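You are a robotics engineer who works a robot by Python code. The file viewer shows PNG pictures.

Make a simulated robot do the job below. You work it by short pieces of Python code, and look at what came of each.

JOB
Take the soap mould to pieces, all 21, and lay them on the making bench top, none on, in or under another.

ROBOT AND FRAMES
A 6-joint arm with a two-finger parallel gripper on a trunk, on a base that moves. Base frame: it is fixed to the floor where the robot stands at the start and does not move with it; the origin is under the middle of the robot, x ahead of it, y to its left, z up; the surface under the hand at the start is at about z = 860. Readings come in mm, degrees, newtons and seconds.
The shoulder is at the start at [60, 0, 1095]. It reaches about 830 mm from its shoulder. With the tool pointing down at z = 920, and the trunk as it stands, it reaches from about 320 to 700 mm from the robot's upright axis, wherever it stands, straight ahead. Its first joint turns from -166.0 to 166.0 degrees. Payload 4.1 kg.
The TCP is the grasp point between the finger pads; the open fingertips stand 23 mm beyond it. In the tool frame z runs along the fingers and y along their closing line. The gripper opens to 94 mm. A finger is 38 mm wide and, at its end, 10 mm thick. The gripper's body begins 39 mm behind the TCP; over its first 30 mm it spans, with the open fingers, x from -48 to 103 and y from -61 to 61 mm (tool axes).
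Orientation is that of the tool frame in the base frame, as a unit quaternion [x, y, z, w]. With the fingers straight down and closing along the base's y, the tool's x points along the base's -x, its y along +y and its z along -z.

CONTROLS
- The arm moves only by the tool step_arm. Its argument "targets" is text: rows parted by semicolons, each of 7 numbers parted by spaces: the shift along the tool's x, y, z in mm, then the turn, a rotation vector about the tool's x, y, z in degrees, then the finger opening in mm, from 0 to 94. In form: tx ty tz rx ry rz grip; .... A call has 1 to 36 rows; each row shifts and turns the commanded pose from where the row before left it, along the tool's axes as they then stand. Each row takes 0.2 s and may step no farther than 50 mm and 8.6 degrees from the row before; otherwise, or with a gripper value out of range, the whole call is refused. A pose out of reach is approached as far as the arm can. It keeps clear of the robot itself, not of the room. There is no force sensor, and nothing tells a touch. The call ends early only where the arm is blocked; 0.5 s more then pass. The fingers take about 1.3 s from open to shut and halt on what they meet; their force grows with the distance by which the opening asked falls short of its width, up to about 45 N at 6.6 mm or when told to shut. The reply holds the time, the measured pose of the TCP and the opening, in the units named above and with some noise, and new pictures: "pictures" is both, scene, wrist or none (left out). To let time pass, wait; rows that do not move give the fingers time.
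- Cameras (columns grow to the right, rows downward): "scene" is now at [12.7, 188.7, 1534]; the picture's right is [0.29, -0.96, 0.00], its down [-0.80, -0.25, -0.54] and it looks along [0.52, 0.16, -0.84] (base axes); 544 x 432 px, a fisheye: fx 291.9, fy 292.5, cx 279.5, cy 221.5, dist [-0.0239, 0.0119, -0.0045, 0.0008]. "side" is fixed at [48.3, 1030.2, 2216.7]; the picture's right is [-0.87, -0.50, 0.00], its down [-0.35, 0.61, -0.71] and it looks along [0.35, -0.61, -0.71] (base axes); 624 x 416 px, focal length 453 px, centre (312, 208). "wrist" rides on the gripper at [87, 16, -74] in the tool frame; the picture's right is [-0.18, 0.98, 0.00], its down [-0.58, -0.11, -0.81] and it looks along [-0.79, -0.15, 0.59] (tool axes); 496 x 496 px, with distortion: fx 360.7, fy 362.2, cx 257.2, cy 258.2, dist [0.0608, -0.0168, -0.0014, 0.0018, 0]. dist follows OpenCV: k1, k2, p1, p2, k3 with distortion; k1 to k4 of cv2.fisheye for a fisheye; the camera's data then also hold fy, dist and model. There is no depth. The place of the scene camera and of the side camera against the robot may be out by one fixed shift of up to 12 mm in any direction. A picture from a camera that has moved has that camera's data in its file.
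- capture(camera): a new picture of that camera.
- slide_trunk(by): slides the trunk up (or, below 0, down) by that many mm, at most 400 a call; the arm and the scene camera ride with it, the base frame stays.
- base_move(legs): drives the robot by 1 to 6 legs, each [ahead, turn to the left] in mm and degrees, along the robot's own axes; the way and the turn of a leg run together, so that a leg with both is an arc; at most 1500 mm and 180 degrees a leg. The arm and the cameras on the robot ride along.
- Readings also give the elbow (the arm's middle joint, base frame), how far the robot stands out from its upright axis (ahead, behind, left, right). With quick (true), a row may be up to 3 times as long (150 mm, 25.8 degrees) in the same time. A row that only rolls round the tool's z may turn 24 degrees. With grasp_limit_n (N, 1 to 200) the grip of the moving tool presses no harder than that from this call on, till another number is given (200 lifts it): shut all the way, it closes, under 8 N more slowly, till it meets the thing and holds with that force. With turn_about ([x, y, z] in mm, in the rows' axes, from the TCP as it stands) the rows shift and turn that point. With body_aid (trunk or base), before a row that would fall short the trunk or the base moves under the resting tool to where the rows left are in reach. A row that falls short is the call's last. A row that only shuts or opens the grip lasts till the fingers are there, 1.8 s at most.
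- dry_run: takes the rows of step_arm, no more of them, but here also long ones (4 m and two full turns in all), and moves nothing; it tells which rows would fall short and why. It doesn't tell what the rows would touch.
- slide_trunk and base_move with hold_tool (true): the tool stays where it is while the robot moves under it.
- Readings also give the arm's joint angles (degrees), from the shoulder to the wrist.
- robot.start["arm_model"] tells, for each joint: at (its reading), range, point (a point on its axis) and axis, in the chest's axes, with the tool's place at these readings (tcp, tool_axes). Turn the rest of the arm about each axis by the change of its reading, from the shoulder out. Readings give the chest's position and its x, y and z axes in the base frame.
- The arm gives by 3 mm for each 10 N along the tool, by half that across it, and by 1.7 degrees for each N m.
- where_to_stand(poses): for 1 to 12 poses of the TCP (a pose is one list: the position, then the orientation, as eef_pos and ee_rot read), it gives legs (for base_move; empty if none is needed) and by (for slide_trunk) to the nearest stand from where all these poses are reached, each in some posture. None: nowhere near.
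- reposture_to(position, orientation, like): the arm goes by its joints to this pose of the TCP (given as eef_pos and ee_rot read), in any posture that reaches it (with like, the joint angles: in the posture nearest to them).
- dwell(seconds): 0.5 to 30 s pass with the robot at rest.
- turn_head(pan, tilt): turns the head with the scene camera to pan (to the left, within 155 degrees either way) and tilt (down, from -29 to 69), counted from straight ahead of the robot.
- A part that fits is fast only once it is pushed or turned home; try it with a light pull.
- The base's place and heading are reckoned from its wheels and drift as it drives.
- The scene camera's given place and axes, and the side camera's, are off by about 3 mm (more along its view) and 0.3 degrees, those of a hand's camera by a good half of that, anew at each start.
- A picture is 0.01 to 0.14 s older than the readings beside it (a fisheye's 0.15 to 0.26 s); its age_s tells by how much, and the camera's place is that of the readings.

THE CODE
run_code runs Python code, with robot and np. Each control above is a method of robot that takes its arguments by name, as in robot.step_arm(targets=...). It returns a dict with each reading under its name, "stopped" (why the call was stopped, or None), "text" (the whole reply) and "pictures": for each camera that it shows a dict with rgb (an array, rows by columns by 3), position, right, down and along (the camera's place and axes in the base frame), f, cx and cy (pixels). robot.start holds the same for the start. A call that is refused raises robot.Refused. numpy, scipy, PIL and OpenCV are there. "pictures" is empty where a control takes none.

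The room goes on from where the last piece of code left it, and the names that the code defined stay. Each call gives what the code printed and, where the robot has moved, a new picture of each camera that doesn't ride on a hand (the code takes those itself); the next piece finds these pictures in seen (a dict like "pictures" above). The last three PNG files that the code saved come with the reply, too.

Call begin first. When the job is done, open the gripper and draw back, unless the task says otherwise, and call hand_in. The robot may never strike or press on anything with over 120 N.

Request:
begin()

```text
The code runs in /workdir/runs/start0.
time: 0.0
eef_pos: [448.1, -139.7, 1107.6]
ee_rot: [0.001, 1.0, 0.0, 0.0]
width: 94.0
joint angles: [19.9, 10.2, 0.0, 105.0, 0.0, 64.8, -20.0]
elbow: [145.8, -32.9, 1394.5]
trunk travel left (down, up): [-525.0, 65.0]
robot x, y, heading: [-0.0, 3.0, -0.1]
stands out: [496.0, 255.0, 296.0, 268.0]
chest position: [0.7, -0.2, 1095.2]
chest axes: [[1.0, 0.0, 0.0], [0.0, 1.0, 0.0], [0.0, 0.0, 1.0]]
head pan, tilt: [17.1, 57.3]
at 0 s; pictures: scene, side
```

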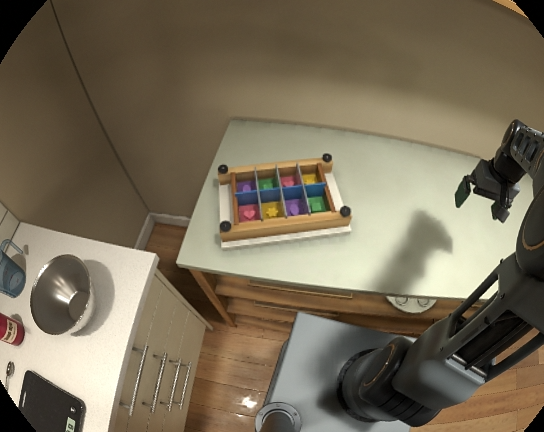

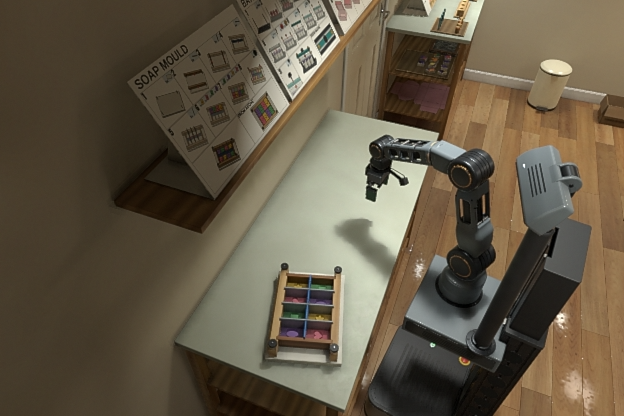

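```python
from PIL import Image
import cv2, json
s=robot.start
for k,v in s.items():
    if k!='pictures': print(k, v)
for k,p in s['pictures'].items():
    print(k,{a:(b if a!='rgb' else b.shape) for a,b in p.items()})
def save(im,name,crop=None,sc=1):
    if crop is not None:
        x0,y0,x1,y1=crop; im=im[y0:y1,x0:x1]
    if sc!=1: im=cv2.resize(im,None,fx=sc,fy=sc,interpolation=cv2.INTER_CUBIC)
    Image.fromarray(im).save(name)
save(s['pictures']['side']['rgb'],'a.png',(110,0,370,210),4)
save(s['pictures']['scene']['rgb'],'b.png',(200,130,370,260),6)
```

```text
stopped None
text time: 0.0
eef_pos: [448.1, -139.7, 1107.6]
ee_rot: [0.001, 1.0, 0.0, 0.0]
width: 94.0
joint angles: [19.9, 10.2, 0.0, 105.0, 0.0, 64.8, -20.0]
elbow: [145.8, -32.9, 1394.5]
trunk travel left (down, up): [-525.0, 65.0]
robot x, y, heading: [-0.0, 3.0, -0.1]
stands out: [496.0, 255.0, 296.0, 268.0]
chest position: [0.7, -0.2, 1095.2]
chest axes: [[1.0, 0.0, 0.0], [0.0, 1.0, 0.0], [0.0, 0.0, 1.0]]
head pan, tilt: [17.1, 57.3]
time 0.0
eef_pos [448.1, -139.7, 1107.6]
ee_rot [0.001, 1.0, 0.0, 0.0]
width 94.0
joint angles [19.9, 10.2, 0.0, 105.0, 0.0, 64.8, -20.0]
elbow [145.8, -32.9, 1394.5]
trunk travel left (down, up) [-525.0, 65.0]
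robot x, y, heading [-0.0, 3.0, -0.1]
stands out [496.0, 255.0, 296.0, 268.0]
chest position [0.7, -0.2, 1095.2]
chest axes [[1.0, 0.0, 0.0], [0.0, 1.0, 0.0], [0.0, 0.0, 1.0]]
head pan, tilt [17.1, 57.3]
arm_model {'at': [19.94, 10.18, 0.0, 104.97, 0.0, 64.84, -19.95], 'range': [[-164.0, 164.0], [-84.0, 118.0], [0.0, 0.0], [2.0, 147.0], [-164.0, 164.0], [-115.0, 115.0], [-172.0, 172.0]], 'point': [[60.0, 0.0, -160.8], [60.0, 0.0, 0.1], [75.6, -5.7, 92.2], [145.4, -31.0, 300.9], [251.6, -69.6, 287.9], [446.5, -140.3, 190.5], [446.5, -140.3, 120.5]], 'axis': [[0.0, 0.0, -1.0], [0.3411, 0.94, 0.0], [0.0, 0.0, 0.0], [0.3411, 0.94, 0.0], [0.8509, -0.3088, -0.4251], [0.3411, 0.94, 0.0001], [0.0001, 0.0, -1.0]], 'slides': [False, False, False, False, False, False, False], 'tcp': [446.5, -140.3, 13.5], 'tool_axes': [[-1.0, -0.0001, -0.0001], [-0.0001, 1.0, 0.0], [0.0001, 0.0, -1.0]]}
scene {'position': array([  12.7,  188.7, 1534. ]), 'right': array([ 0.2938, -0.9559,  0.    ]), 'down': array([-0.8048, -0.2474, -0.5395]), 'along': array([ 0.5157,  0.1585, -0.842 ]), 'f': 291.9, 'cx': 279.5, 'cy': 221.5, 'fy': 292.5, 'dist': array([-0.0239,  0.0119, -0.0045,  0.0008]), 'model': 'fisheye', 'age_s': 0.178, 'rgb': (432, 544, 3)}
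wrist {'position': array([ 358.6, -124.5, 1183.6]), 'right': array([0.1831, 0.9831, 0.0011]), 'down': array([ 0.5802, -0.109 ,  0.8072]), 'along': array([ 0.7936, -0.1472, -0.5903]), 'f': 360.7, 'cx': 257.2, 'cy': 258.2, 'fy': 362.2, 'dist': array([ 0.0608, -0.0168, -0.0014,  0.0018,  0.    ]), 'model': 'radial', 'age_s': 0.023, 'rgb': (496, 496, 3)}
side {'position': array([  48.3, 1030.2, 2216.7]), 'right': array([-0.8655, -0.5009,  0.    ]), 'down': array([-0.355 ,  0.6133, -0.7056]), 'along': array([ 0.3535, -0.6107, -0.7086]), 'f': 453.4, 'cx': 312.0, 'cy': 208.0, 'age_s': 0.083, 'rgb': (416, 624, 3)}
at 0 s; pictures: a.png, b.png
```

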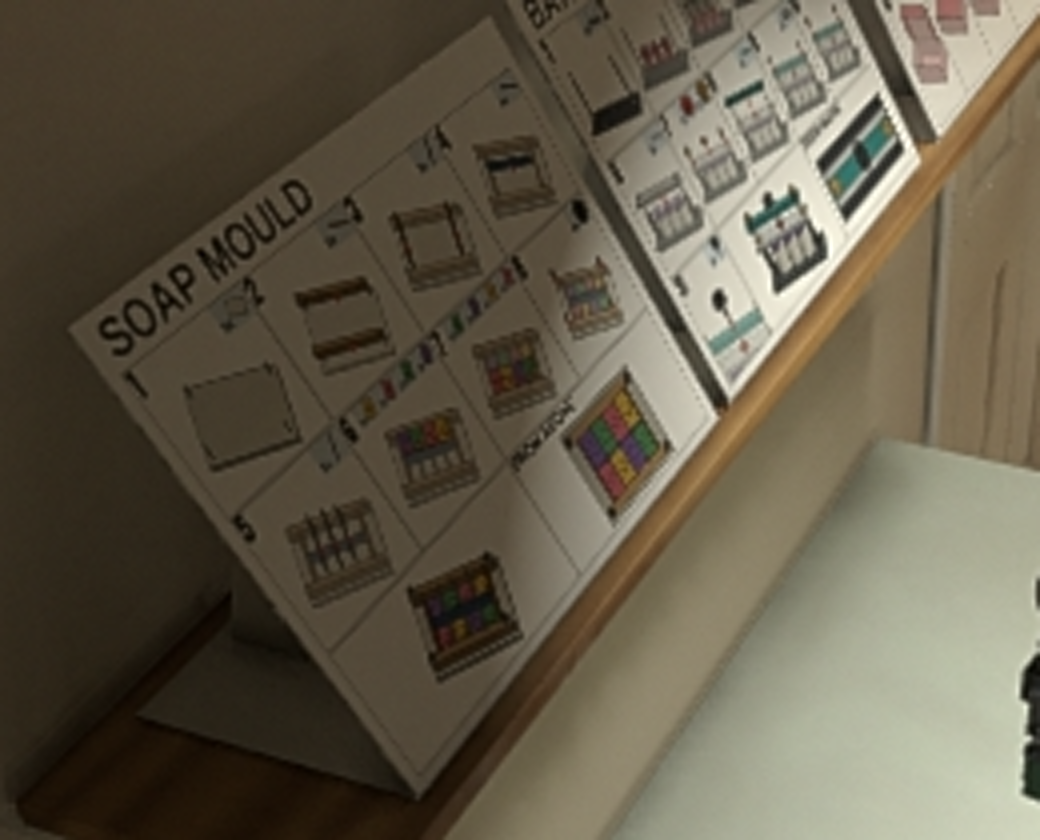

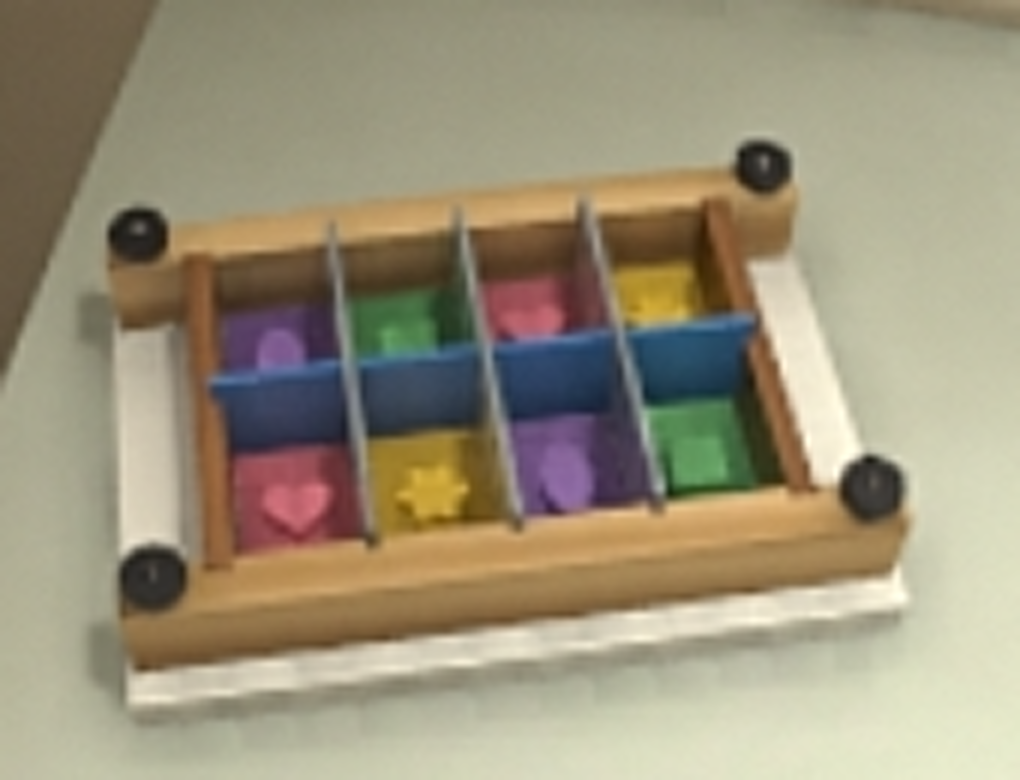

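```python
r=robot.turn_head(pan=10,tilt=0)
print(r['text'])
p=r['pictures']['scene']
save(p['rgb'],'a.png',None,2)
print({a:(b if a!='rgb' else b.shape) for a,b in p.items()})
```

```text
time: 1.7
eef_pos: [448.1, -139.7, 1107.6]
ee_rot: [0.001, 1.0, 0.0, 0.0]
width: 94.0
joint angles: [19.9, 10.2, 0.0, 105.0, 0.0, 64.8, -20.0]
elbow: [145.8, -32.9, 1394.5]
trunk travel left (down, up): [-525.0, 65.0]
robot x, y, heading: [-0.0, 3.0, -0.1]
stands out: [496.0, 255.0, 290.0, 268.0]
chest position: [0.7, -0.2, 1095.2]
chest axes: [[1.0, 0.0, 0.0], [0.0, 1.0, 0.0], [0.0, 0.0, 1.0]]
head pan, tilt: [10.0, 0.0]
{'position': array([  40.5,  184. , 1631.3]), 'right': array([ 0.1728, -0.9849,  0.    ]), 'down': array([-4.e-04, -1.e-04, -1.e+00]), 'along': array([ 9.849e-01,  1.728e-01, -4.000e-04]), 'f': 291.9, 'cx': 279.5, 'cy': 221.5, 'fy': 292.5, 'dist': array([-0.0239,  0.0119, -0.0045,  0.0008]), 'model': 'fisheye', 'age_s': 0.174, 'rgb': (432, 544, 3)}
at 2 s; pictures: scene, side, a.png
```

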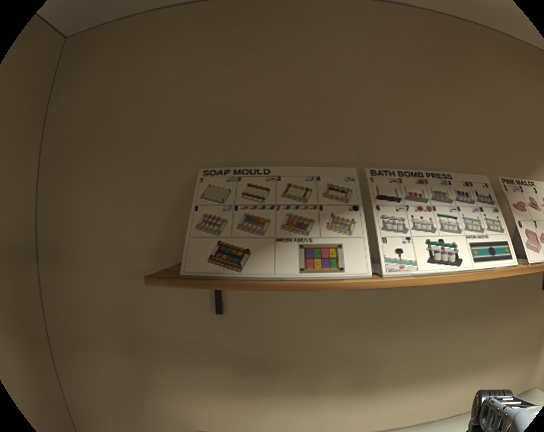

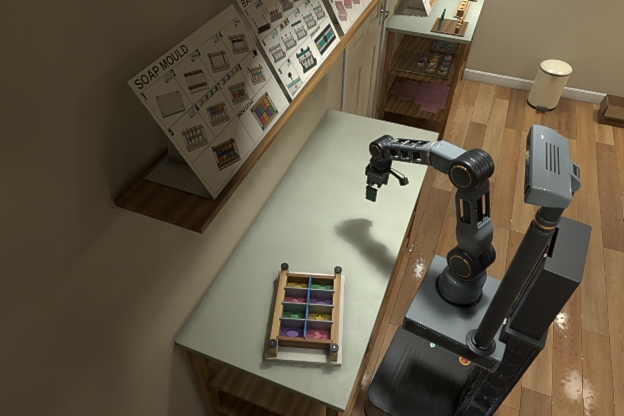

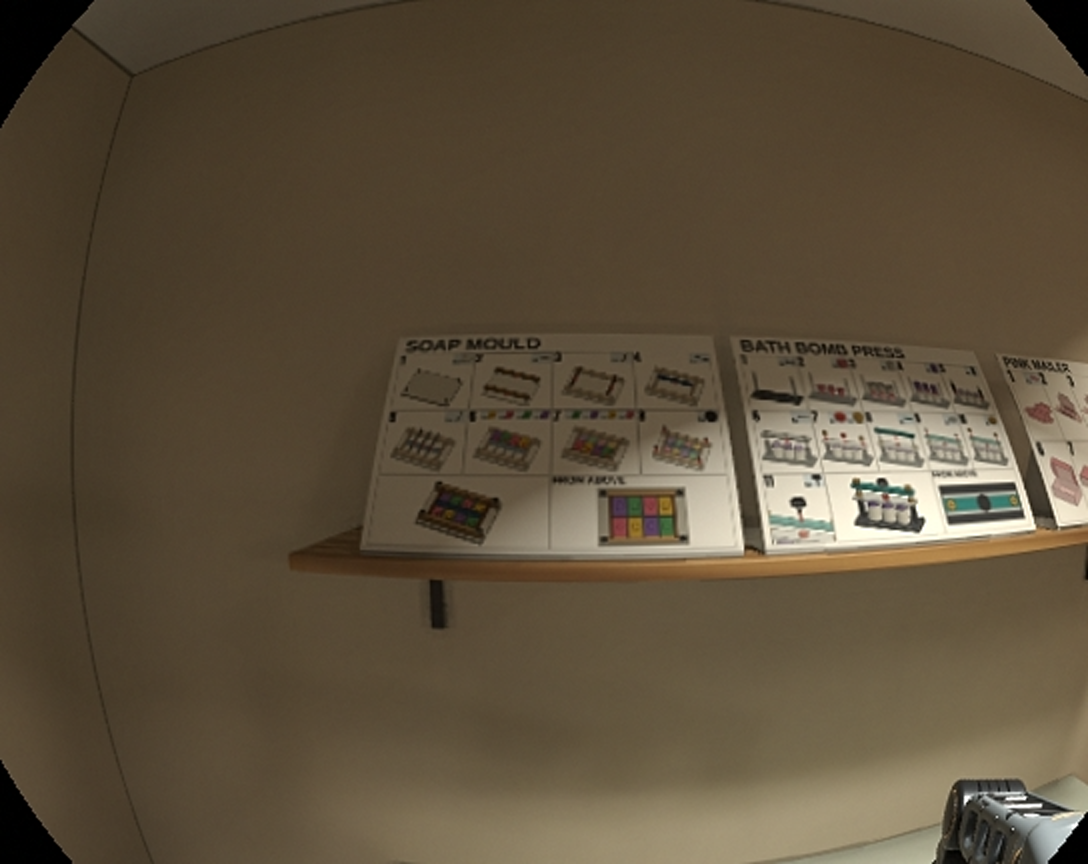

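```python
from scipy.spatial.transform import Rotation as R
import time
def camR(p): return np.array([p['right'],p['down'],p['along']],float).T
def K(p): return np.array([[p['f'],0,p['cx']],[0,p.get('fy',p['f']),p['cy']],[0,0,1.]])
def ray(p,uv):
    uv=np.array(uv,float).reshape(-1,1,2)
    if p.get('model')=='fisheye': n=cv2.fisheye.undistortPoints(uv,K(p),np.array(p['dist'],float))
    elif 'dist' in p: n=cv2.undistortPoints(uv,K(p),np.array(p['dist'],float))
    else: n=cv2.undistortPoints(uv,K(p),None)
    n=n.reshape(-1,2); d=np.c_[n,np.ones(len(n))]@camR(p).T
    d/=np.linalg.norm(d,axis=1)[:,None]
    return d if len(d)>1 else d[0]
def proj(p,X):
    X=np.array(X,float).reshape(-1,3); c=(X-p['position'])@camR(p)
    if p.get('model')=='fisheye': uv,_=cv2.fisheye.projectPoints(c.reshape(-1,1,3),np.zeros(3),np.zeros(3),K(p),np.array(p['dist'],float))
    else: uv,_=cv2.projectPoints(c.reshape(-1,1,3),np.zeros(3),np.zeros(3),K(p),np.array(p.get('dist',np.zeros(5)),float))
    uv=uv.reshape(-1,2); return uv if len(uv)>1 else uv[0]
def onz(p,uv,z):
    d=ray(p,uv); o=np.array(p['position'],float)
    if d.ndim==1: return o+d*(z-o[2])/d[2]
    return o+d*((z-o[2])/d[:,2])[:,None]
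def tri(obs):
    A=np.zeros((3,3));b=np.zeros(3)
    for p,uv in obs:
        d=ray(p,uv);M=np.eye(3)-np.outer(d,d);A+=M;b+=M@p['position']
    X=np.linalg.solve(A,b)
    return X,[np.round(proj(p,X)-uv,1).tolist() for p,uv in obs]
np.set_printoptions(precision=1,suppress=True,linewidth=150)
S0=s['pictures']['scene'];SD=s['pictures']['side'];S1=p
print('shelf',tri([(S1,(146,280)),(SD,(202,229))]))
print('poster TL',tri([(S1,(199,168)),(SD,(127,82))]))
print('poster TR',tri([(S1,(357,168)),(SD,(233,4))]))
print('poster BL',tri([(S1,(180,276)),(SD,(215,199))]))
print('poster BR',tri([(S1,(372,277)),(SD,(290,103))]))
print('bench far left',tri([(S0,(231,119)),(SD,(175,342))]))
print('bench near left',tri([(S0,(177,263)),(SD,(343,411))]))
for uv in [(330,110),(439,133)]: print(onz(SD,uv,860))
for a,b in [((223,169),(273,344)),((327,157.5),(285,266.5)),((345,211),(338,269.5)),((225.5,226),(334,348))]:
    print(tri([(S0,a),(SD,b)]))
save(SD['rgb'],'a.png',(240,245,370,385),7)
```

```text
shelf (array([ 578. ,  584. , 1499.3]), [[-0.1, 0.1], [-0.0, -0.1]])
poster TL (array([ 746.9,  529.1, 1773.5]), [[-0.3, 0.5], [0.1, -0.9]])
poster TR (array([ 809.3,  112. , 1770.2]), [[-0.5, 0.8], [0.4, -1.0]])
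poster BL (array([ 603. ,  505.9, 1510.8]), [[-0.0, 0.0], [-0.0, -0.1]])
poster BR (array([ 664.9,   90.4, 1512.3]), [[0.2, -0.3], [-0.1, 0.3]])
bench far left (array([798.6, 621. , 870.3]), [[-0.3, 0.3], [-0.2, -0.5]])
bench near left (array([226. , 538.5, 854.7]), [[0.4, -0.7], [0.6, 0.6]])
[1014.1 -831.7  860. ]
[ 437.5 -923.8  860. ]
(array([492.1, 500.5, 946. ]), [[0.0, -0.0], [-0.0, -0.0]])
(array([619.1, 233.2, 947.3]), [[-0.1, 0.2], [-0.1, -0.2]])
(array([451.7, 151.8, 945.6]), [[0.2, -0.2], [0.1, 0.2]])
(array([324.1, 419.4, 945.6]), [[0.3, -0.4], [0.2, 0.3]])
at 2 s; pictures: a.png
```

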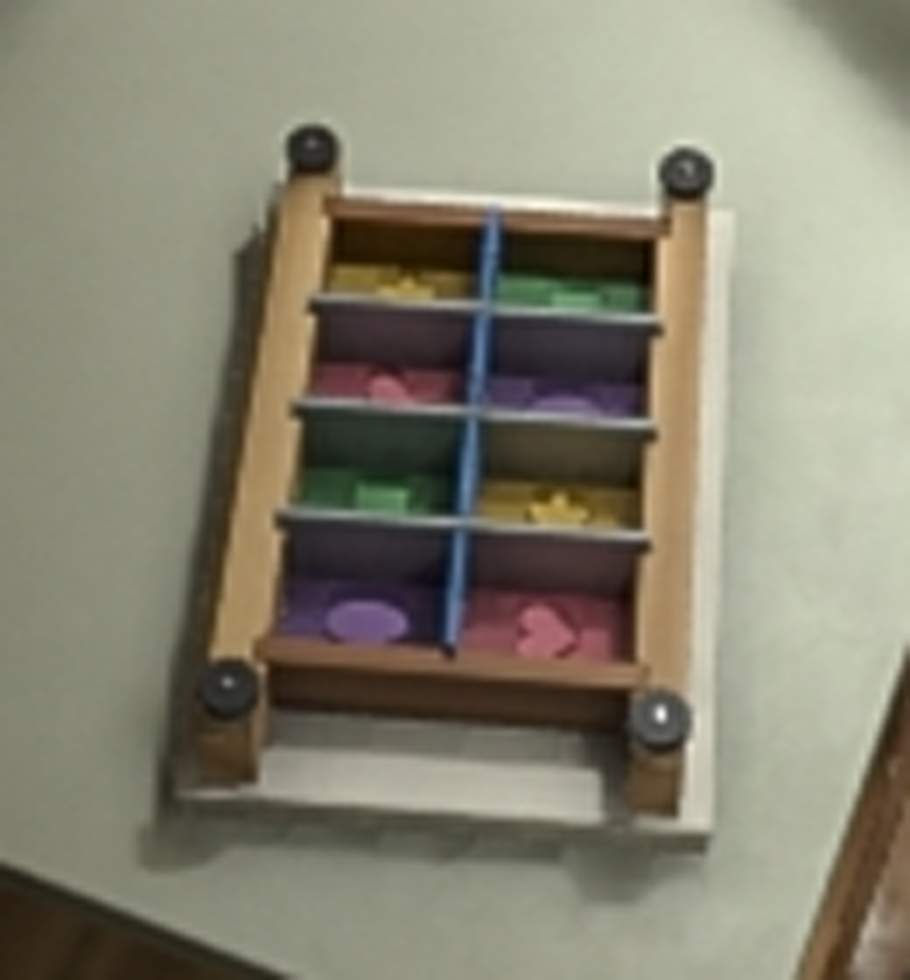

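```python
AM=s['arm_model']
def fk(q,chest=np.array([0.7,-0.2,1095.2]),full=False):
    T=np.eye(4);pts=[]
    for i in range(7):
        a=np.array(AM['axis'][i]);pt=np.array(AM['point'][i])
        pts.append(T[:3,:3]@pt+T[:3,3]+chest)
        if np.linalg.norm(a)<.5: continue
        Rm=R.from_rotvec(a/np.linalg.norm(a)*np.radians(q[i]-AM['at'][i])).as_matrix()
        Ti=np.eye(4);Ti[:3,:3]=Rm;Ti[:3,3]=pt-Rm@pt;T=T@Ti
    P=T[:3,:3]@np.array(AM['tcp'])+T[:3,3]+chest
    Rt=T[:3,:3]@np.array(AM['tool_axes']).T
    return (P,Rt,np.array(pts)) if full else (P,Rt)
ST={'r':s,'grip':94.}
def upd(r):
    ST['r']=r; return r
def cur():
    r=ST['r']; return np.array(r['eef_pos'],float),R.from_quat(r['ee_rot'])
ST['cmd']=cur()
def resync(): ST['cmd']=cur()
def rows_to(P0,R0,P1,R1,grip,mm=40,deg=8):
    d=np.array(P1,float)-P0; rv=(R0.inv()*R1).as_rotvec()
    ang=np.degrees(np.linalg.norm(rv))
    if ang>1 and abs(rv[2])/np.linalg.norm(rv)>0.99999 and np.linalg.norm(d)<0.01 and deg==8: deg=20
    n=max(1,int(np.ceil(max(np.linalg.norm(d)/mm,ang/deg))))
    rows=[];Rc=R0
    for i in range(n):
        t=Rc.inv().apply(d/n); rows.append(list(t)+list(np.degrees(rv)/n)+[grip]); Rc=Rc*R.from_rotvec(rv/n)
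    return rows
def fmt(rows): return '; '.join(' '.join('%.3f'%v for v in r) for r in rows)
def send(rows,pics='none',**kw):
    for i in range(0,len(rows),36):
        last=i+36>=len(rows)
        r=upd(robot.step_arm(targets=fmt(rows[i:i+36]),pictures=pics if last else 'none',**kw))
        if r['stopped']:
            print('STOPPED',r['stopped']); resync(); return r
    return r
def path(wps,pics='none',**kw):
    # wps: list of (P,Rot,grip,mm)
    P0,R0=ST['cmd'];rows=[]
    for w in wps:
        P1=P0 if w[0] is None else np.array(w[0],float); R1=R0 if w[1] is None else w[1]
        g=ST['grip'] if w[2] is None else w[2]; ST['grip']=g
        rows+=rows_to(P0,R0,P1,R1,g,*w[3:]); P0,R0=P1,R1
    ST['cmd']=(P0,R0)
    return send(rows,pics,**kw)
def go(P=None,Rt=None,grip=None,mm=40,deg=8,pics='none',**kw):
    return path([(P,Rt,grip,mm,deg)],pics,**kw)
def stat(tag=''):
    r=ST['r'];P,Rt=cur();Pc,Rc=ST['cmd']
    print(tag,'t',r['time'],'pos',P,'err',P-Pc,'roterr',np.degrees((Rt*Rc.inv()).as_rotvec()),'w',r['width'],'q',r['joint angles'])
def dry(P1,R1):
    P0,R0=ST['cmd']; d=R0.inv().apply(np.array(P1)-P0); rv=np.degrees((R0.inv()*R1).as_rotvec())
    return robot.dry_run(targets=fmt([list(d)+list(rv)+[ST['grip']]]))['text']
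def down(yaw=0,pitch=0):
    # yaw about base z; 0 = fingers close along y, camera on robot side. pitch>0: fingertips lean toward camera side (camera looks more downward)
    return R.from_euler('z',yaw,degrees=True)*R.from_quat([0,1,0,0])*R.from_euler('y',pitch,degrees=True)
def cap(name='wrist'):
    r=robot.capture(camera=name); return r['pictures'][name]
W0=s['pictures']['wrist']
Rt=R.from_quat(s['ee_rot']); CP=Rt.inv().apply(W0['position']-np.array(s['eef_pos'])); CR=Rt.inv().as_matrix()@camR(W0)
print(CP, np.round(CR,3).tolist())
def tool_for_cam(C,target,up=(0,0,1)):
    a=np.array(target,float)-C;a/=np.linalg.norm(a);rt=np.cross(a,up);rt/=np.linalg.norm(rt);dn=np.cross(a,rt)
    Rt=R.from_matrix(np.array([rt,dn,a]).T@CR.T); return np.array(C)-Rt.apply(CP),Rt
from scipy.optimize import least_squares
def ik(P,Rt,q0=None,chest=None):
    if chest is None: chest=np.array(ST['r']['chest position'])
    if q0 is None: q0=ST['r']['joint angles']
    idx=[0,1,3,4,5,6];rg=np.array(AM['range'])[idx]
    def f(x):
        q=np.zeros(7);q[idx]=x;p,m=fk(q,chest)
        return np.r_[p-P,200*(R.from_matrix(m)*Rt.inv()).as_rotvec()]
    x0=np.clip(np.array(q0,float)[idx],rg[:,0]+.1,rg[:,1]-.1)
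    o=least_squares(f,x0,bounds=(rg[:,0],rg[:,1]));q=np.zeros(7);q[idx]=o.x
    return q,np.linalg.norm(o.fun)
print(fk(s['joint angles']))
for up in [(0,0,1),(0,0,-1)]:
  for C in [(400,260,1600),(420,260,1680),(380,260,1550)]:
    P,Rt=tool_for_cam(np.array(C,float),(706,309,1660),up)
    print(up,C,P,Rt.apply([0,0,1]),ik(P,Rt,[-30,10,0,50,0,0,0]),ik(P,Rt,[-30,10,0,50,0,-30,160]))
save(W0['rgb'],'a.png')
```

```text
[ 89.5  15.  -76. ] [[-0.181, -0.58, -0.794], [0.983, -0.108, -0.146], [-0.001, -0.807, 0.59]]
(array([ 447.3, -140.2, 1108.4]), array([[-1., -0., -0.],
       [-0.,  1.,  0.],
       [ 0.,  0., -1.]]))
(0, 0, 1) (400, 260, 1600) [ 513.3  276.8 1630.1] [0.4 0.1 0.9] (array([-35. ,  18.9,   0. ,  61.7,  12.6, -58.2, 139.1]), np.float64(2.358621594008656e-12)) (array([-35. ,  18.9,   0. ,  61.7,  12.6, -58.2, 139.1]), np.float64(2.3282427819535326e-11))
(0, 0, 1) (420, 260, 1680) [ 536.9  278.6 1679.6] [0.6 0.1 0.8] (array([-35.5,  23.6,   0. ,  40.9,  32.3, -31.5, 120.9]), np.float64(7.085135551509363e-13)) (array([-35.5,  23.6,   0. ,  40.9,  32.3, -31.5, 120.9]), np.float64(2.611002544583965e-13))
(0, 0, 1) (380, 260, 1550) [ 488.6  274.9 1594.8] [0.3 0.  1. ] (array([-35.5,  16.6,   0. ,  72.4,   8.2, -73.2, 141.4]), np.float64(3.8993476157766364e-13)) (array([-35.5,  16.6,   0. ,  72.4,   8.2, -73.2, 141.4]), np.float64(3.3185106493160924e-13))
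(0, 0, -1) (400, 260, 1600) [ 515.8  279.9 1614.8] [ 0.7  0.1 -0.7] (array([-38.7,  26.2,   0. ,  12.8, -22.1,  81.6,   7.8]), np.float64(83.4607200204171)) (array([-38.7,  26.2,   0. ,  12.8, -22.1,  81.6,   7.8]), np.float64(83.46071993711159))
(0, 0, -1) (420, 260, 1680) [ 535.4  281.2 1664.1] [ 0.5  0.1 -0.8] (array([-35.5,  24.9,   0. ,  12.8, -15.4,  82.8,   6.1]), np.float64(154.25402415427172)) (array([ -22.1,   23.4,    0. ,   15.7, -164. ,  -80.2,  172. ]), np.float64(174.27556958812542))
(0, 0, -1) (380, 260, 1550) [ 493.   278.4 1580. ] [ 0.8  0.1 -0.6] (array([-41.7,  26.7,   0. ,  12.8, -26.9,  83.6,   9.9]), np.float64(37.7943828821025)) (array([-41.7,  26.7,   0. ,  12.8, -26.9,  83.6,   9.9]), np.float64(37.79438288201922))
at 2 s; pictures: a.png
```

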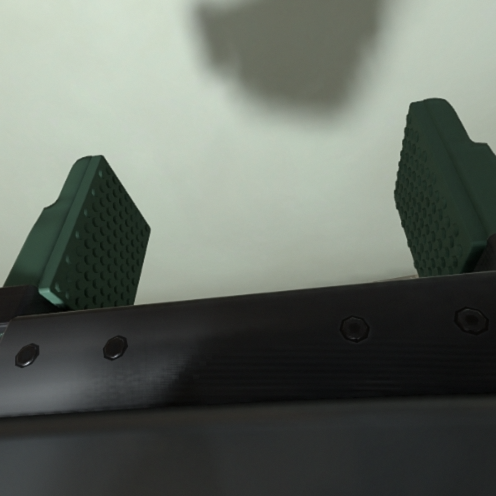

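```python
r=upd(robot.turn_head(pan=17,tilt=57))
def tool_for_view(C,target,up=(0,0,1),off=18):
    a=np.array(target,float)-C;a/=np.linalg.norm(a);rt=np.cross(a,up);rt/=np.linalg.norm(rt);dn=np.cross(a,rt)
    M=np.array([rt,dn,a]).T@R.from_euler('x',-off,degrees=True).as_matrix()
    Rt=R.from_matrix(M@CR.T); return np.array(C)-Rt.apply(CP),Rt
def simpath(wps,n=8,q=None):
    P0,R0=ST['cmd']
    if q is None: q=ST['r']['joint angles']
    for P1,R1 in wps:
        for t in np.linspace(0,1,n+1)[1:]:
            q,e=ik(P0+(np.array(P1)-P0)*t,R0*R.from_rotvec((R0.inv()*R1).as_rotvec()*t),q)
            print(q,round(e,1))
        print('--');P0,R0=np.array(P1,float),R1
P1,R1=tool_for_view(np.array((430,265,1720.)),(706,309,1660),(0,-0.2,-1))
print(P1,R1.as_matrix())
Rm=down(30,-60)
Pm=np.array([450,200,1400.])
Rm2=Rm*R.from_euler('z',150,degrees=True)
print(Rm.as_matrix())
simpath([(Pm,Rm),(Pm,Rm2),(P1,R1)],5)
```

```text
[ 545.5  290.6 1723.6] [[-0.7 -0.3  0.7]
 [-0.4  0.9 -0. ]
 [-0.6 -0.3 -0.7]]
[[-0.4 -0.5  0.8]
 [-0.3  0.9  0.4]
 [-0.9 -0.  -0.5]]
[ 13.2  -1.1   0.  109.    7.   61.9 -21.3] 0.0
[  5.2  -9.6   0.  109.7  12.   58.5 -20.5] 0.0
[ -4.5 -14.8   0.  107.7  13.9  53.2 -17.3] 0.0
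[-15.1 -16.5   0.  103.3  11.8  46.1 -12.5] 0.0
[-25.7 -14.7   0.   96.8   6.   38.1  -6.9] 0.0
--
[-25.7 -14.7   0.   96.8   6.   38.1  23.1] 0.0
[-25.7 -14.7   0.   96.8   6.   38.1  53.1] 0.0
[-25.7 -14.7   0.   96.8   6.   38.1  83.1] 0.0
[-25.7 -14.7   0.   96.8   6.   38.1 113.1] 0.0
[-25.7 -14.7   0.   96.8   6.   38.1 143.1] 0.0
--
[-26.   -1.6   0.   68.8   6.4  60.8 113.7] 0.0
[-28.3  26.3   0.   12.8   1.8  94.2  87.4] 11.5
[-31.9  25.1   0.   12.8  -6.5  89.   58.1] 76.1
[-36.1  24.5   0.   12.8 -17.8  81.6  27.8] 132.3
[-39.2  24.6   0.   12.8 -28.7  71.8  -3. ] 178.7
--
at 3 s; pictures: scene, side
```

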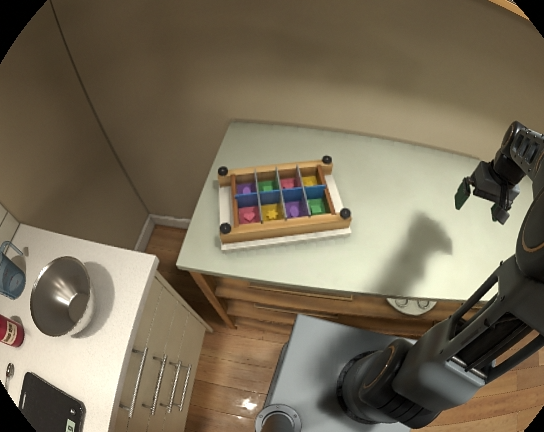

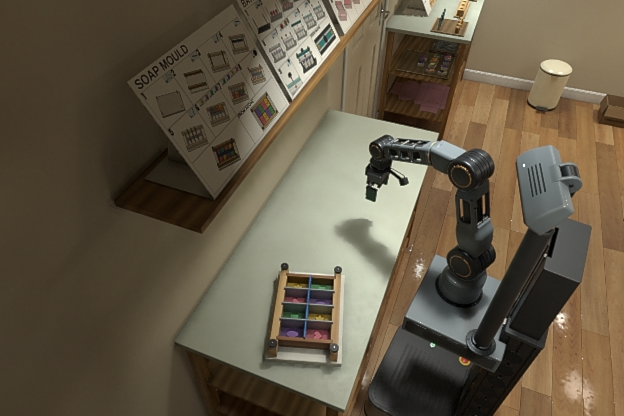

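```python
P1,R1=tool_for_view(np.array((430,265,1740.)),(706,309,1660),(0,0.1,1))
print(P1,R1.as_matrix())
Rm=down(25,-60)
Pm=np.array([450,200,1400.])
for sg in (150,-150):
    Rm2=Rm*R.from_euler('z',sg,degrees=True)
    simpath([(Pm,Rm),(Pm,Rm2),(P1,R1)],5)
```

```text
[ 531.8  276.9 1680.7] [[-0.4  0.1  0.9]
 [ 0.2 -1.   0.2]
 [ 0.9  0.3  0.3]]
[ 12.9  -1.3   0.  109.1   6.4  61.5 -19.9] 0.0
[  4.4  -9.9   0.  109.9  10.2  57.8 -17.3] 0.0
[ -5.8 -15.2   0.  107.9  10.2  52.3 -11.9] 0.0
[-17.2 -16.7   0.  103.5   5.1  45.3  -4. ] 0.0
[-28.4 -14.7   0.   96.8  -4.8  38.    5.5] 0.0
--
[-28.4 -14.7   0.   96.8  -4.8  38.   35.5] 0.0
[-28.4 -14.7   0.   96.8  -4.8  38.   65.5] 0.0
[-28.4 -14.7   0.   96.8  -4.8  38.   95.5] 0.0
[-28.4 -14.7   0.   96.8  -4.8  38.  125.5] 0.0
[-28.4 -14.7   0.   96.8  -4.8  38.  155.5] 0.0
--
[-30.6 -11.6   0.   89.2 -12.6  33.1 165.2] 0.0
[-31.7  -7.1   0.   79.7 -18.5  29.  172. ] 5.6
[-31.4  -0.6   0.   67.1 -18.1  25.9 172. ] 18.7
[-31.6   9.5   0.   48.2 -18.5  26.1 172. ] 30.3
[-34.2  34.6   0.    2.  -23.3  36.4 172. ] 27.8
--
[ 12.9  -1.3   0.  109.1   6.4  61.5 -19.9] 0.0
[  4.4  -9.9   0.  109.9  10.2  57.8 -17.3] 0.0
[ -5.8 -15.2   0.  107.9  10.2  52.3 -11.9] 0.0
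[-17.2 -16.7   0.  103.5   5.1  45.3  -4. ] 0.0
[-28.4 -14.7   0.   96.8  -4.8  38.    5.5] 0.0
--
[-28.4 -14.7   0.   96.8  -4.8  38.  -24.5] 0.0
[-28.4 -14.7   0.   96.8  -4.8  38.  -54.5] 0.0
[-28.4 -14.7   0.   96.8  -4.8  38.  -84.5] 0.0
[ -28.4  -14.7    0.    96.8   -4.8   38.  -114.5] 0.0
[ -28.4  -14.7    0.    96.8   -4.8   38.  -144.5] 0.0
--
[ -33.   -10.7    0.    87.7  -22.4   36.9 -137.7] 0.0
[ -36.3   -5.6    0.    77.7  -37.4   36.1 -134.6] 0.0
[ -38.     1.     0.    66.   -49.    34.7 -135.3] 0.0
[ -38.5    9.8    0.    50.3  -55.8   32.3 -141.2] 0.0
[ -37.9   30.1    0.    12.8  -45.3   34.  -165.6] 2.0
--
at 3 s; pictures: none, as the robot has not moved
```

```python
r=upd(robot.slide_trunk(by=50)); resync(); stat()
go(Pm,Rm); stat()
go(None,Rm*R.from_euler('z',-150,degrees=True)); stat()
P1,R1=tool_for_view(np.array((420,255,1740.)),(706,309,1660),(0,0.2,1))
simpath([(P1,R1)],5)
```

```text
t 4.5 pos [ 445.9 -140.8 1157.5] err [0. 0. 0.] roterr [0. 0. 0.] w 94.0 q [19.9, 10.2, 0.0, 105.0, 0.0, 64.9, -19.9]
 t 7.2 pos [ 448.7  201.4 1403.3] err [-1.3  1.4  3.3] roterr [ 0.3 -0.1  0.2] w 94.0 q [-28.5, -16.1, 0.0, 106.2, -5.8, 30.0, 6.9]
 t 9.2 pos [ 450.   201.6 1400.4] err [0.  1.6 0.4] roterr [-0.   0.3  0.2] w 94.0 q [-28.3, -15.9, 0.0, 106.0, -5.3, 30.3, -143.9]
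[ -32.3  -13.7    0.    99.2  -25.9   28.3 -134.2] 0.0
[ -35.1  -10.     0.    91.2  -43.6   27.3 -128.6] 0.0
[ -36.4   -5.4    0.    82.2  -58.4   25.3 -126.3] 0.0
[ -36.4    0.5    0.    71.4  -70.1   21.9 -126.9] 0.0
[ -35.3    8.5    0.    56.7  -76.4   16.9 -132.4] 0.0
--
at 9 s; pictures: scene, side
```

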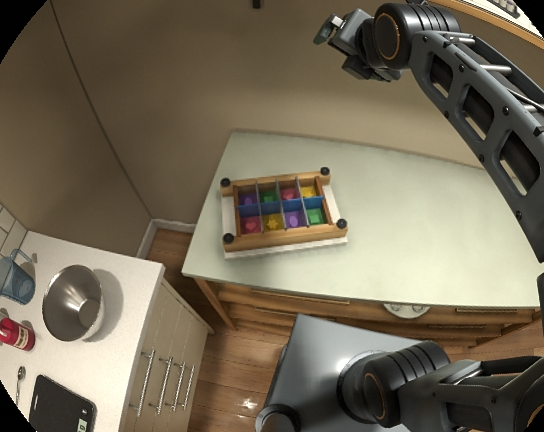

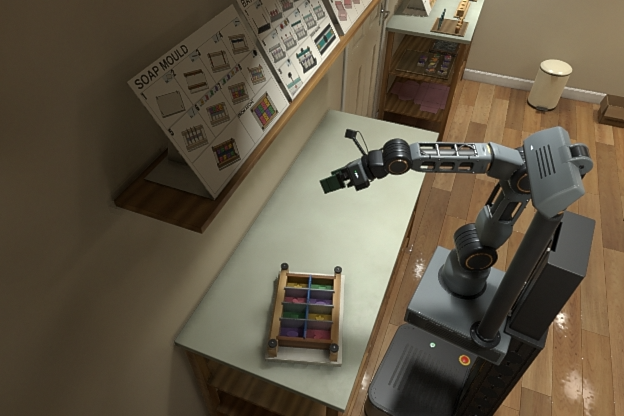

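```python
r=go(P1,R1,mm=25); stat()
robot.dwell(seconds=0.5)
w=cap(); save(w['rgb'],'a.png',(0,0,496,320),3)
```

```text
t 12.2 pos [ 520.3  267.6 1682.2] err [-2.4  0.4 -0.1] roterr [-0.3 -0.2  0.1] w 94.0 q [-35.6, 8.6, 0.0, 56.4, -75.7, 17.2, -133.5]
at 13 s; pictures: scene, side, a.png
```

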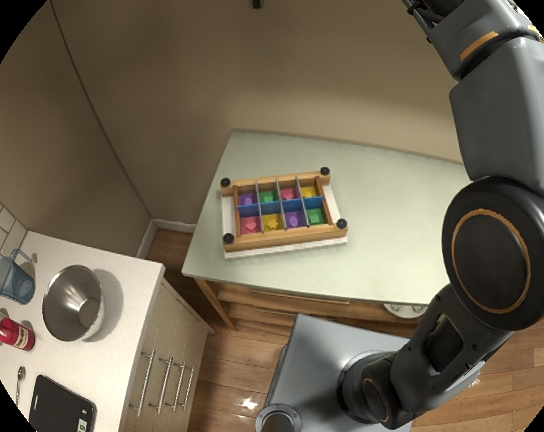

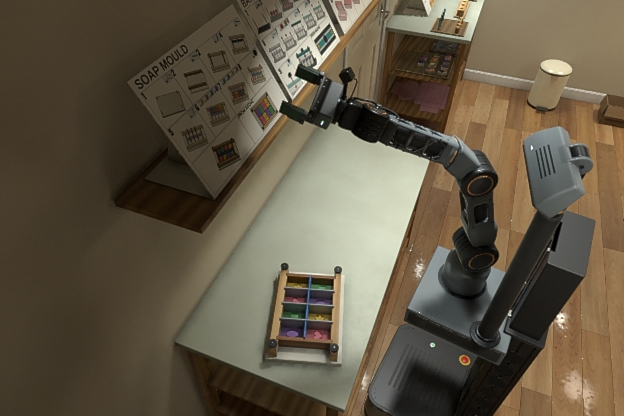

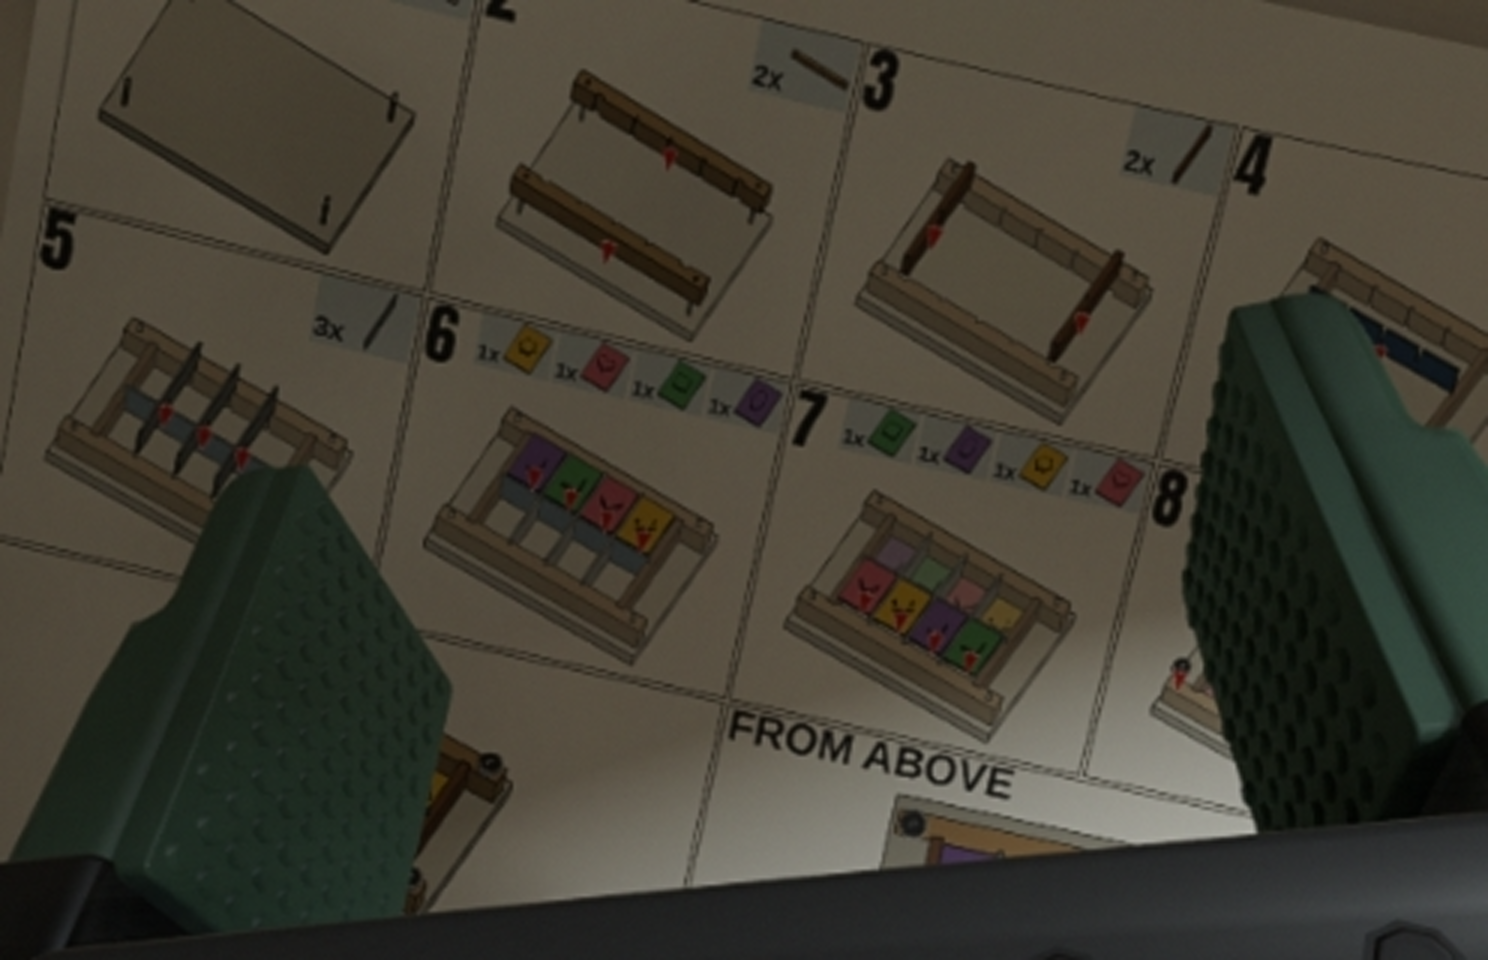

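```python
def avgcap(n=3,name='wrist'):
    ps=[cap(name) for i in range(n)]
    p=dict(ps[-1]); p['rgb']=np.mean([q['rgb'].astype(float) for q in ps],0).round().astype(np.uint8); return p
def bright(im,g=2.2): return np.clip(im.astype(float)*g,0,255).astype(np.uint8)
w=avgcap(4); save(bright(w['rgb']),'a.png',(0,0,400,240),4)
P2,R2=tool_for_view(np.array((480,165,1740.)),(755,160,1690),(0,0.2,1))
print(P2);simpath([(P2,R2)],5)
```

```text
[ 587.7  155.9 1691.7]
[ -32.3    8.7    0.    56.7  -79.3   15.9 -129.5] 0.0
[ -29.3    9.2    0.    56.3  -82.5   14.9 -126.4] 0.0
[ -26.3   10.     0.    55.4  -85.7   14.1 -123.2] 0.0
[ -23.3   11.1    0.    54.2  -88.9   13.3 -120. ] 0.0
[ -20.5   12.5    0.    52.4  -91.8   12.7 -117.1] 0.0
--
at 13 s; pictures: a.png
```

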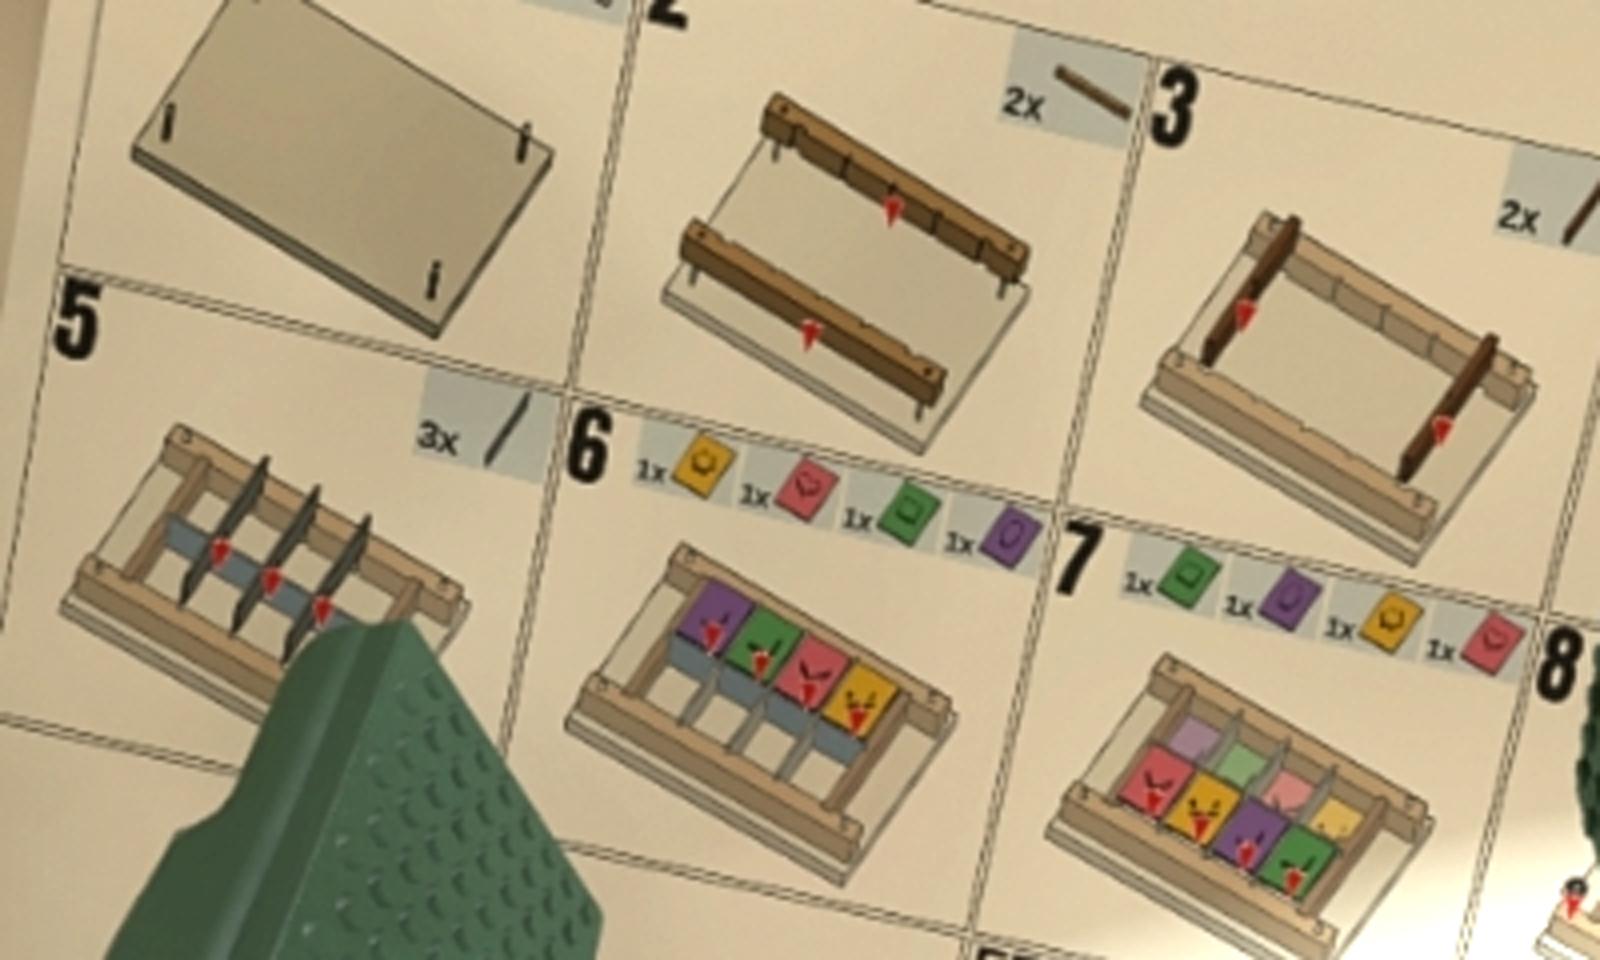

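```python
go(P2,R2,mm=25); stat(); robot.dwell(seconds=0.5)
w=avgcap(4); save(bright(w['rgb'],1.7),'a.png',(100,0,420,300),4)
```

```text
t 14.5 pos [ 586.9  155.7 1694. ] err [-0.8 -0.2  2.3] roterr [0.1 0.3 0.4] w 94.0 q [-20.4, 12.9, 0.0, 51.4, -87.6, 12.4, -121.1]
at 15 s; pictures: scene, side, a.png
```

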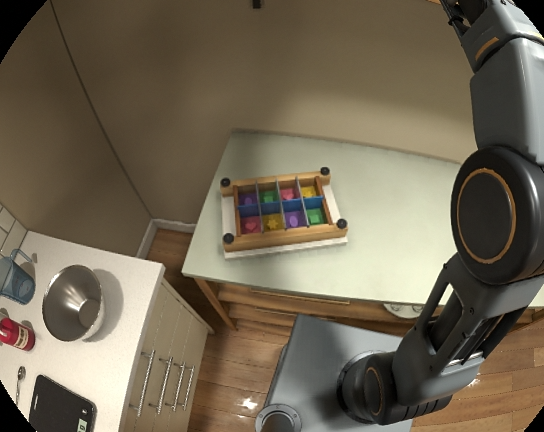

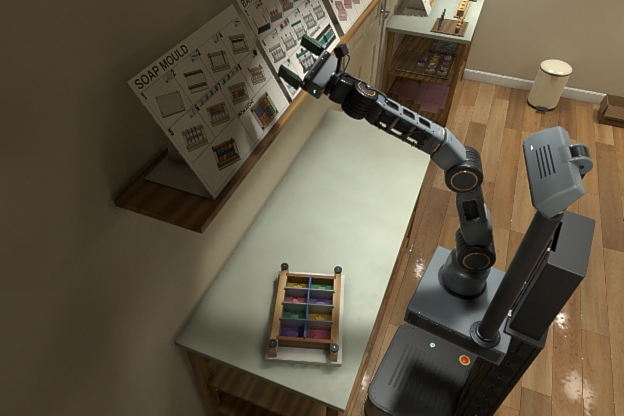

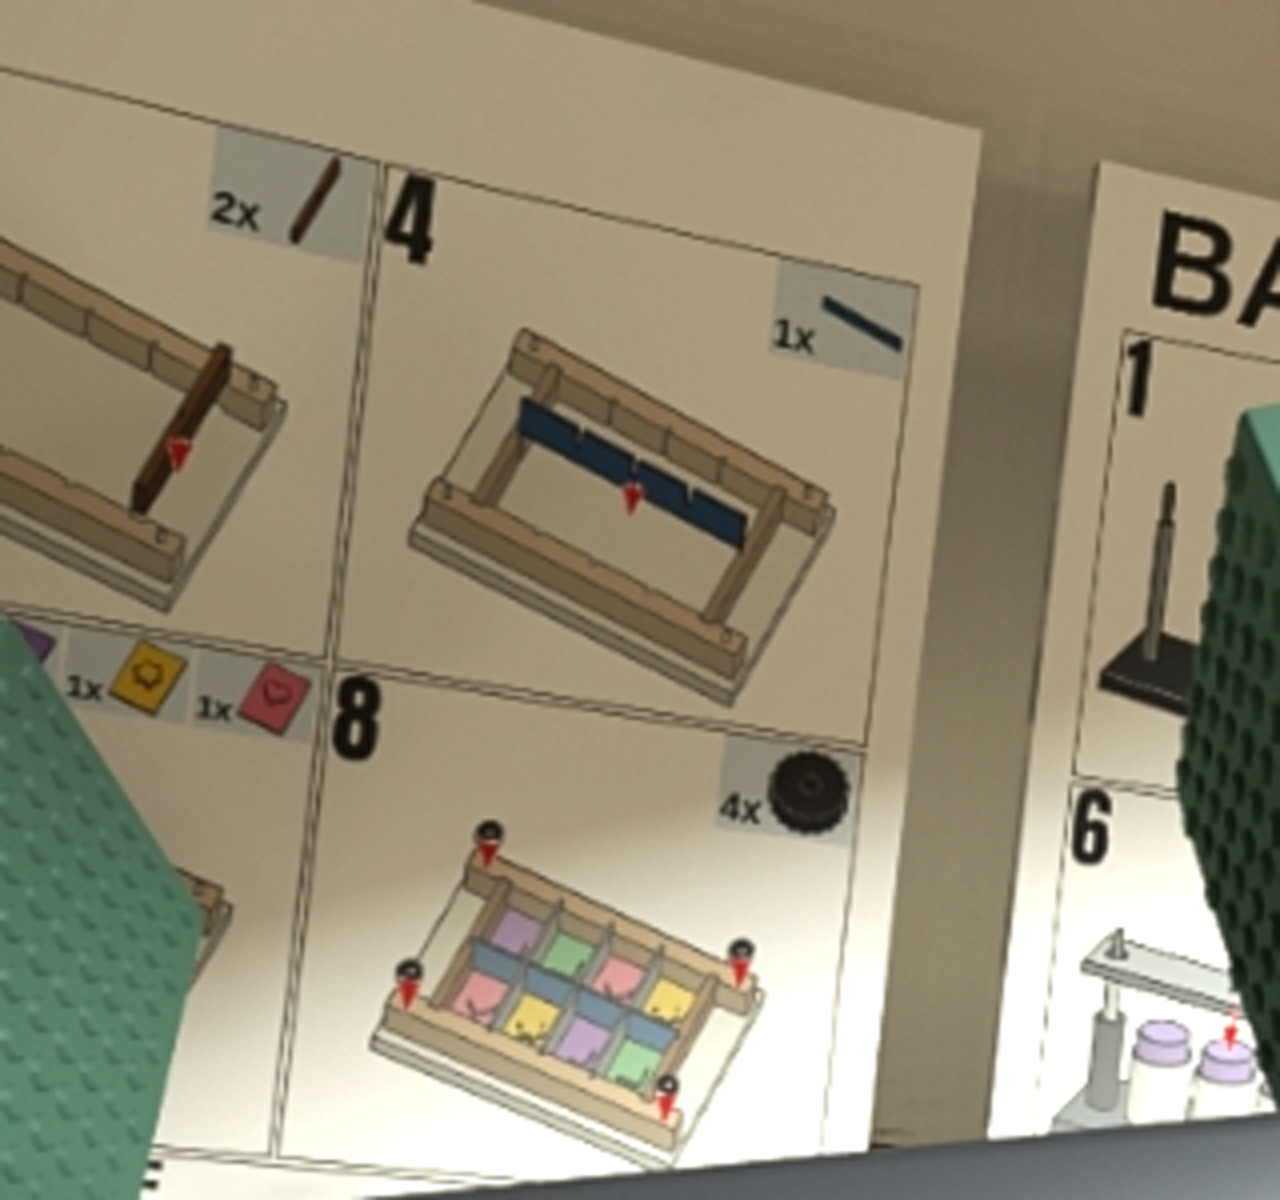

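```python
go(P1,R1,mm=30); stat()
go(Pm,Rm*R.from_euler('z',-150,degrees=True),mm=30); stat()
go(None,Rm); stat()
YAW=25.7; MC=np.array([471.8,326.2])
def M2B(u,v,z): # u: across (away from robot), v: along (to the left)
    c,s_=np.cos(np.radians(YAW)),np.sin(np.radians(YAW)); return np.array([MC[0]+c*u-s_*v,MC[1]+s_*u+c*v,z])
Pv=M2B(-110,-40,1130); Rv=down(YAW,20)
print(Rv.as_matrix()); simpath([(Pv,Rv)],5)
```

```text
t 16.4 pos [ 523.1  267.2 1684.8] err [0.4 0.  2.5] roterr [0.1 0.1 0. ] w 94.0 q [-35.4, 9.0, 0.0, 55.5, -73.9, 17.2, -135.0]
 t 18.8 pos [ 451.   199.8 1403. ] err [ 1.  -0.2  3. ] roterr [ 0.  -0.1 -0. ] w 94.0 q [-28.2, -16.0, 0.0, 106.0, -5.5, 30.1, -143.7]
 t 21.0 pos [ 450.6  200.1 1402. ] err [0.6 0.1 2. ] roterr [0.  0.1 0.1] w 94.0 q [-28.3, -15.9, 0.0, 106.1, -5.5, 30.1, 6.5]
[[-0.8 -0.4 -0.3]
 [-0.4  0.9 -0.1]
 [ 0.3  0.  -0.9]]
[-30.3 -12.    0.  105.6  -5.4  42.7   7.6] 0.0
[-31.9  -5.9   0.  103.9  -4.   54.2   8.1] 0.0
[-33.1   2.    0.  101.7  -1.9  64.4   8.3] 0.0
[-34.1  11.5   0.   98.8   0.5  73.6   8.3] 0.0
[-34.9  22.6   0.   94.9   3.1  82.3   8.2] 0.0
--
at 21 s; pictures: scene, side
```

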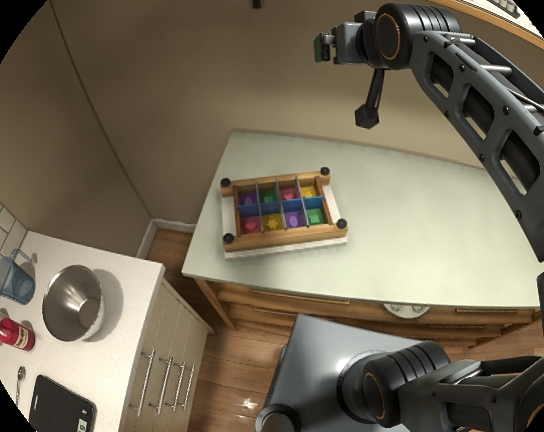

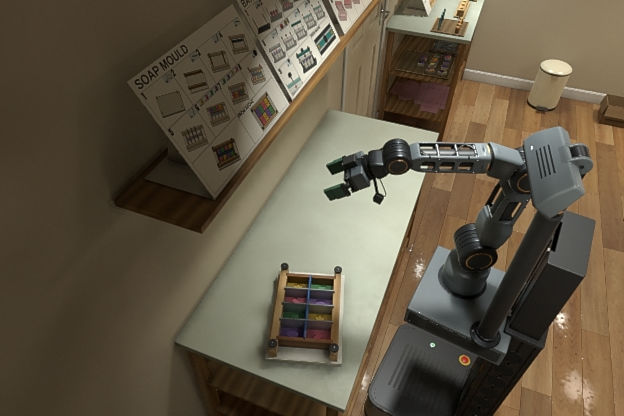

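```python
go(M2B(-70,0,1120),down(YAW,20)); stat()
r=upd(robot.slide_trunk(by=-60,hold_tool=True)); stat()
w=avgcap(3); V=[w]; save(w['rgb'],'a.png',(0,0,496,320),3)
```

```text
t 23.6 pos [ 409.4  295.5 1120.5] err [ 0.7 -0.3  0.5] roterr [0.2 0.  0.1] w 94.0 q [-38.5, 31.7, 0.0, 82.5, 4.5, 85.3, 11.6]
 t 25.2 pos [ 410.6  297.6 1119.6] err [ 1.9  1.8 -0.4] roterr [-0. -0.  0.] w 94.0 q [-38.6, 29.1, 0.0, 76.4, 4.4, 93.9, 12.4]
at 25 s; pictures: scene, side, a.png
```

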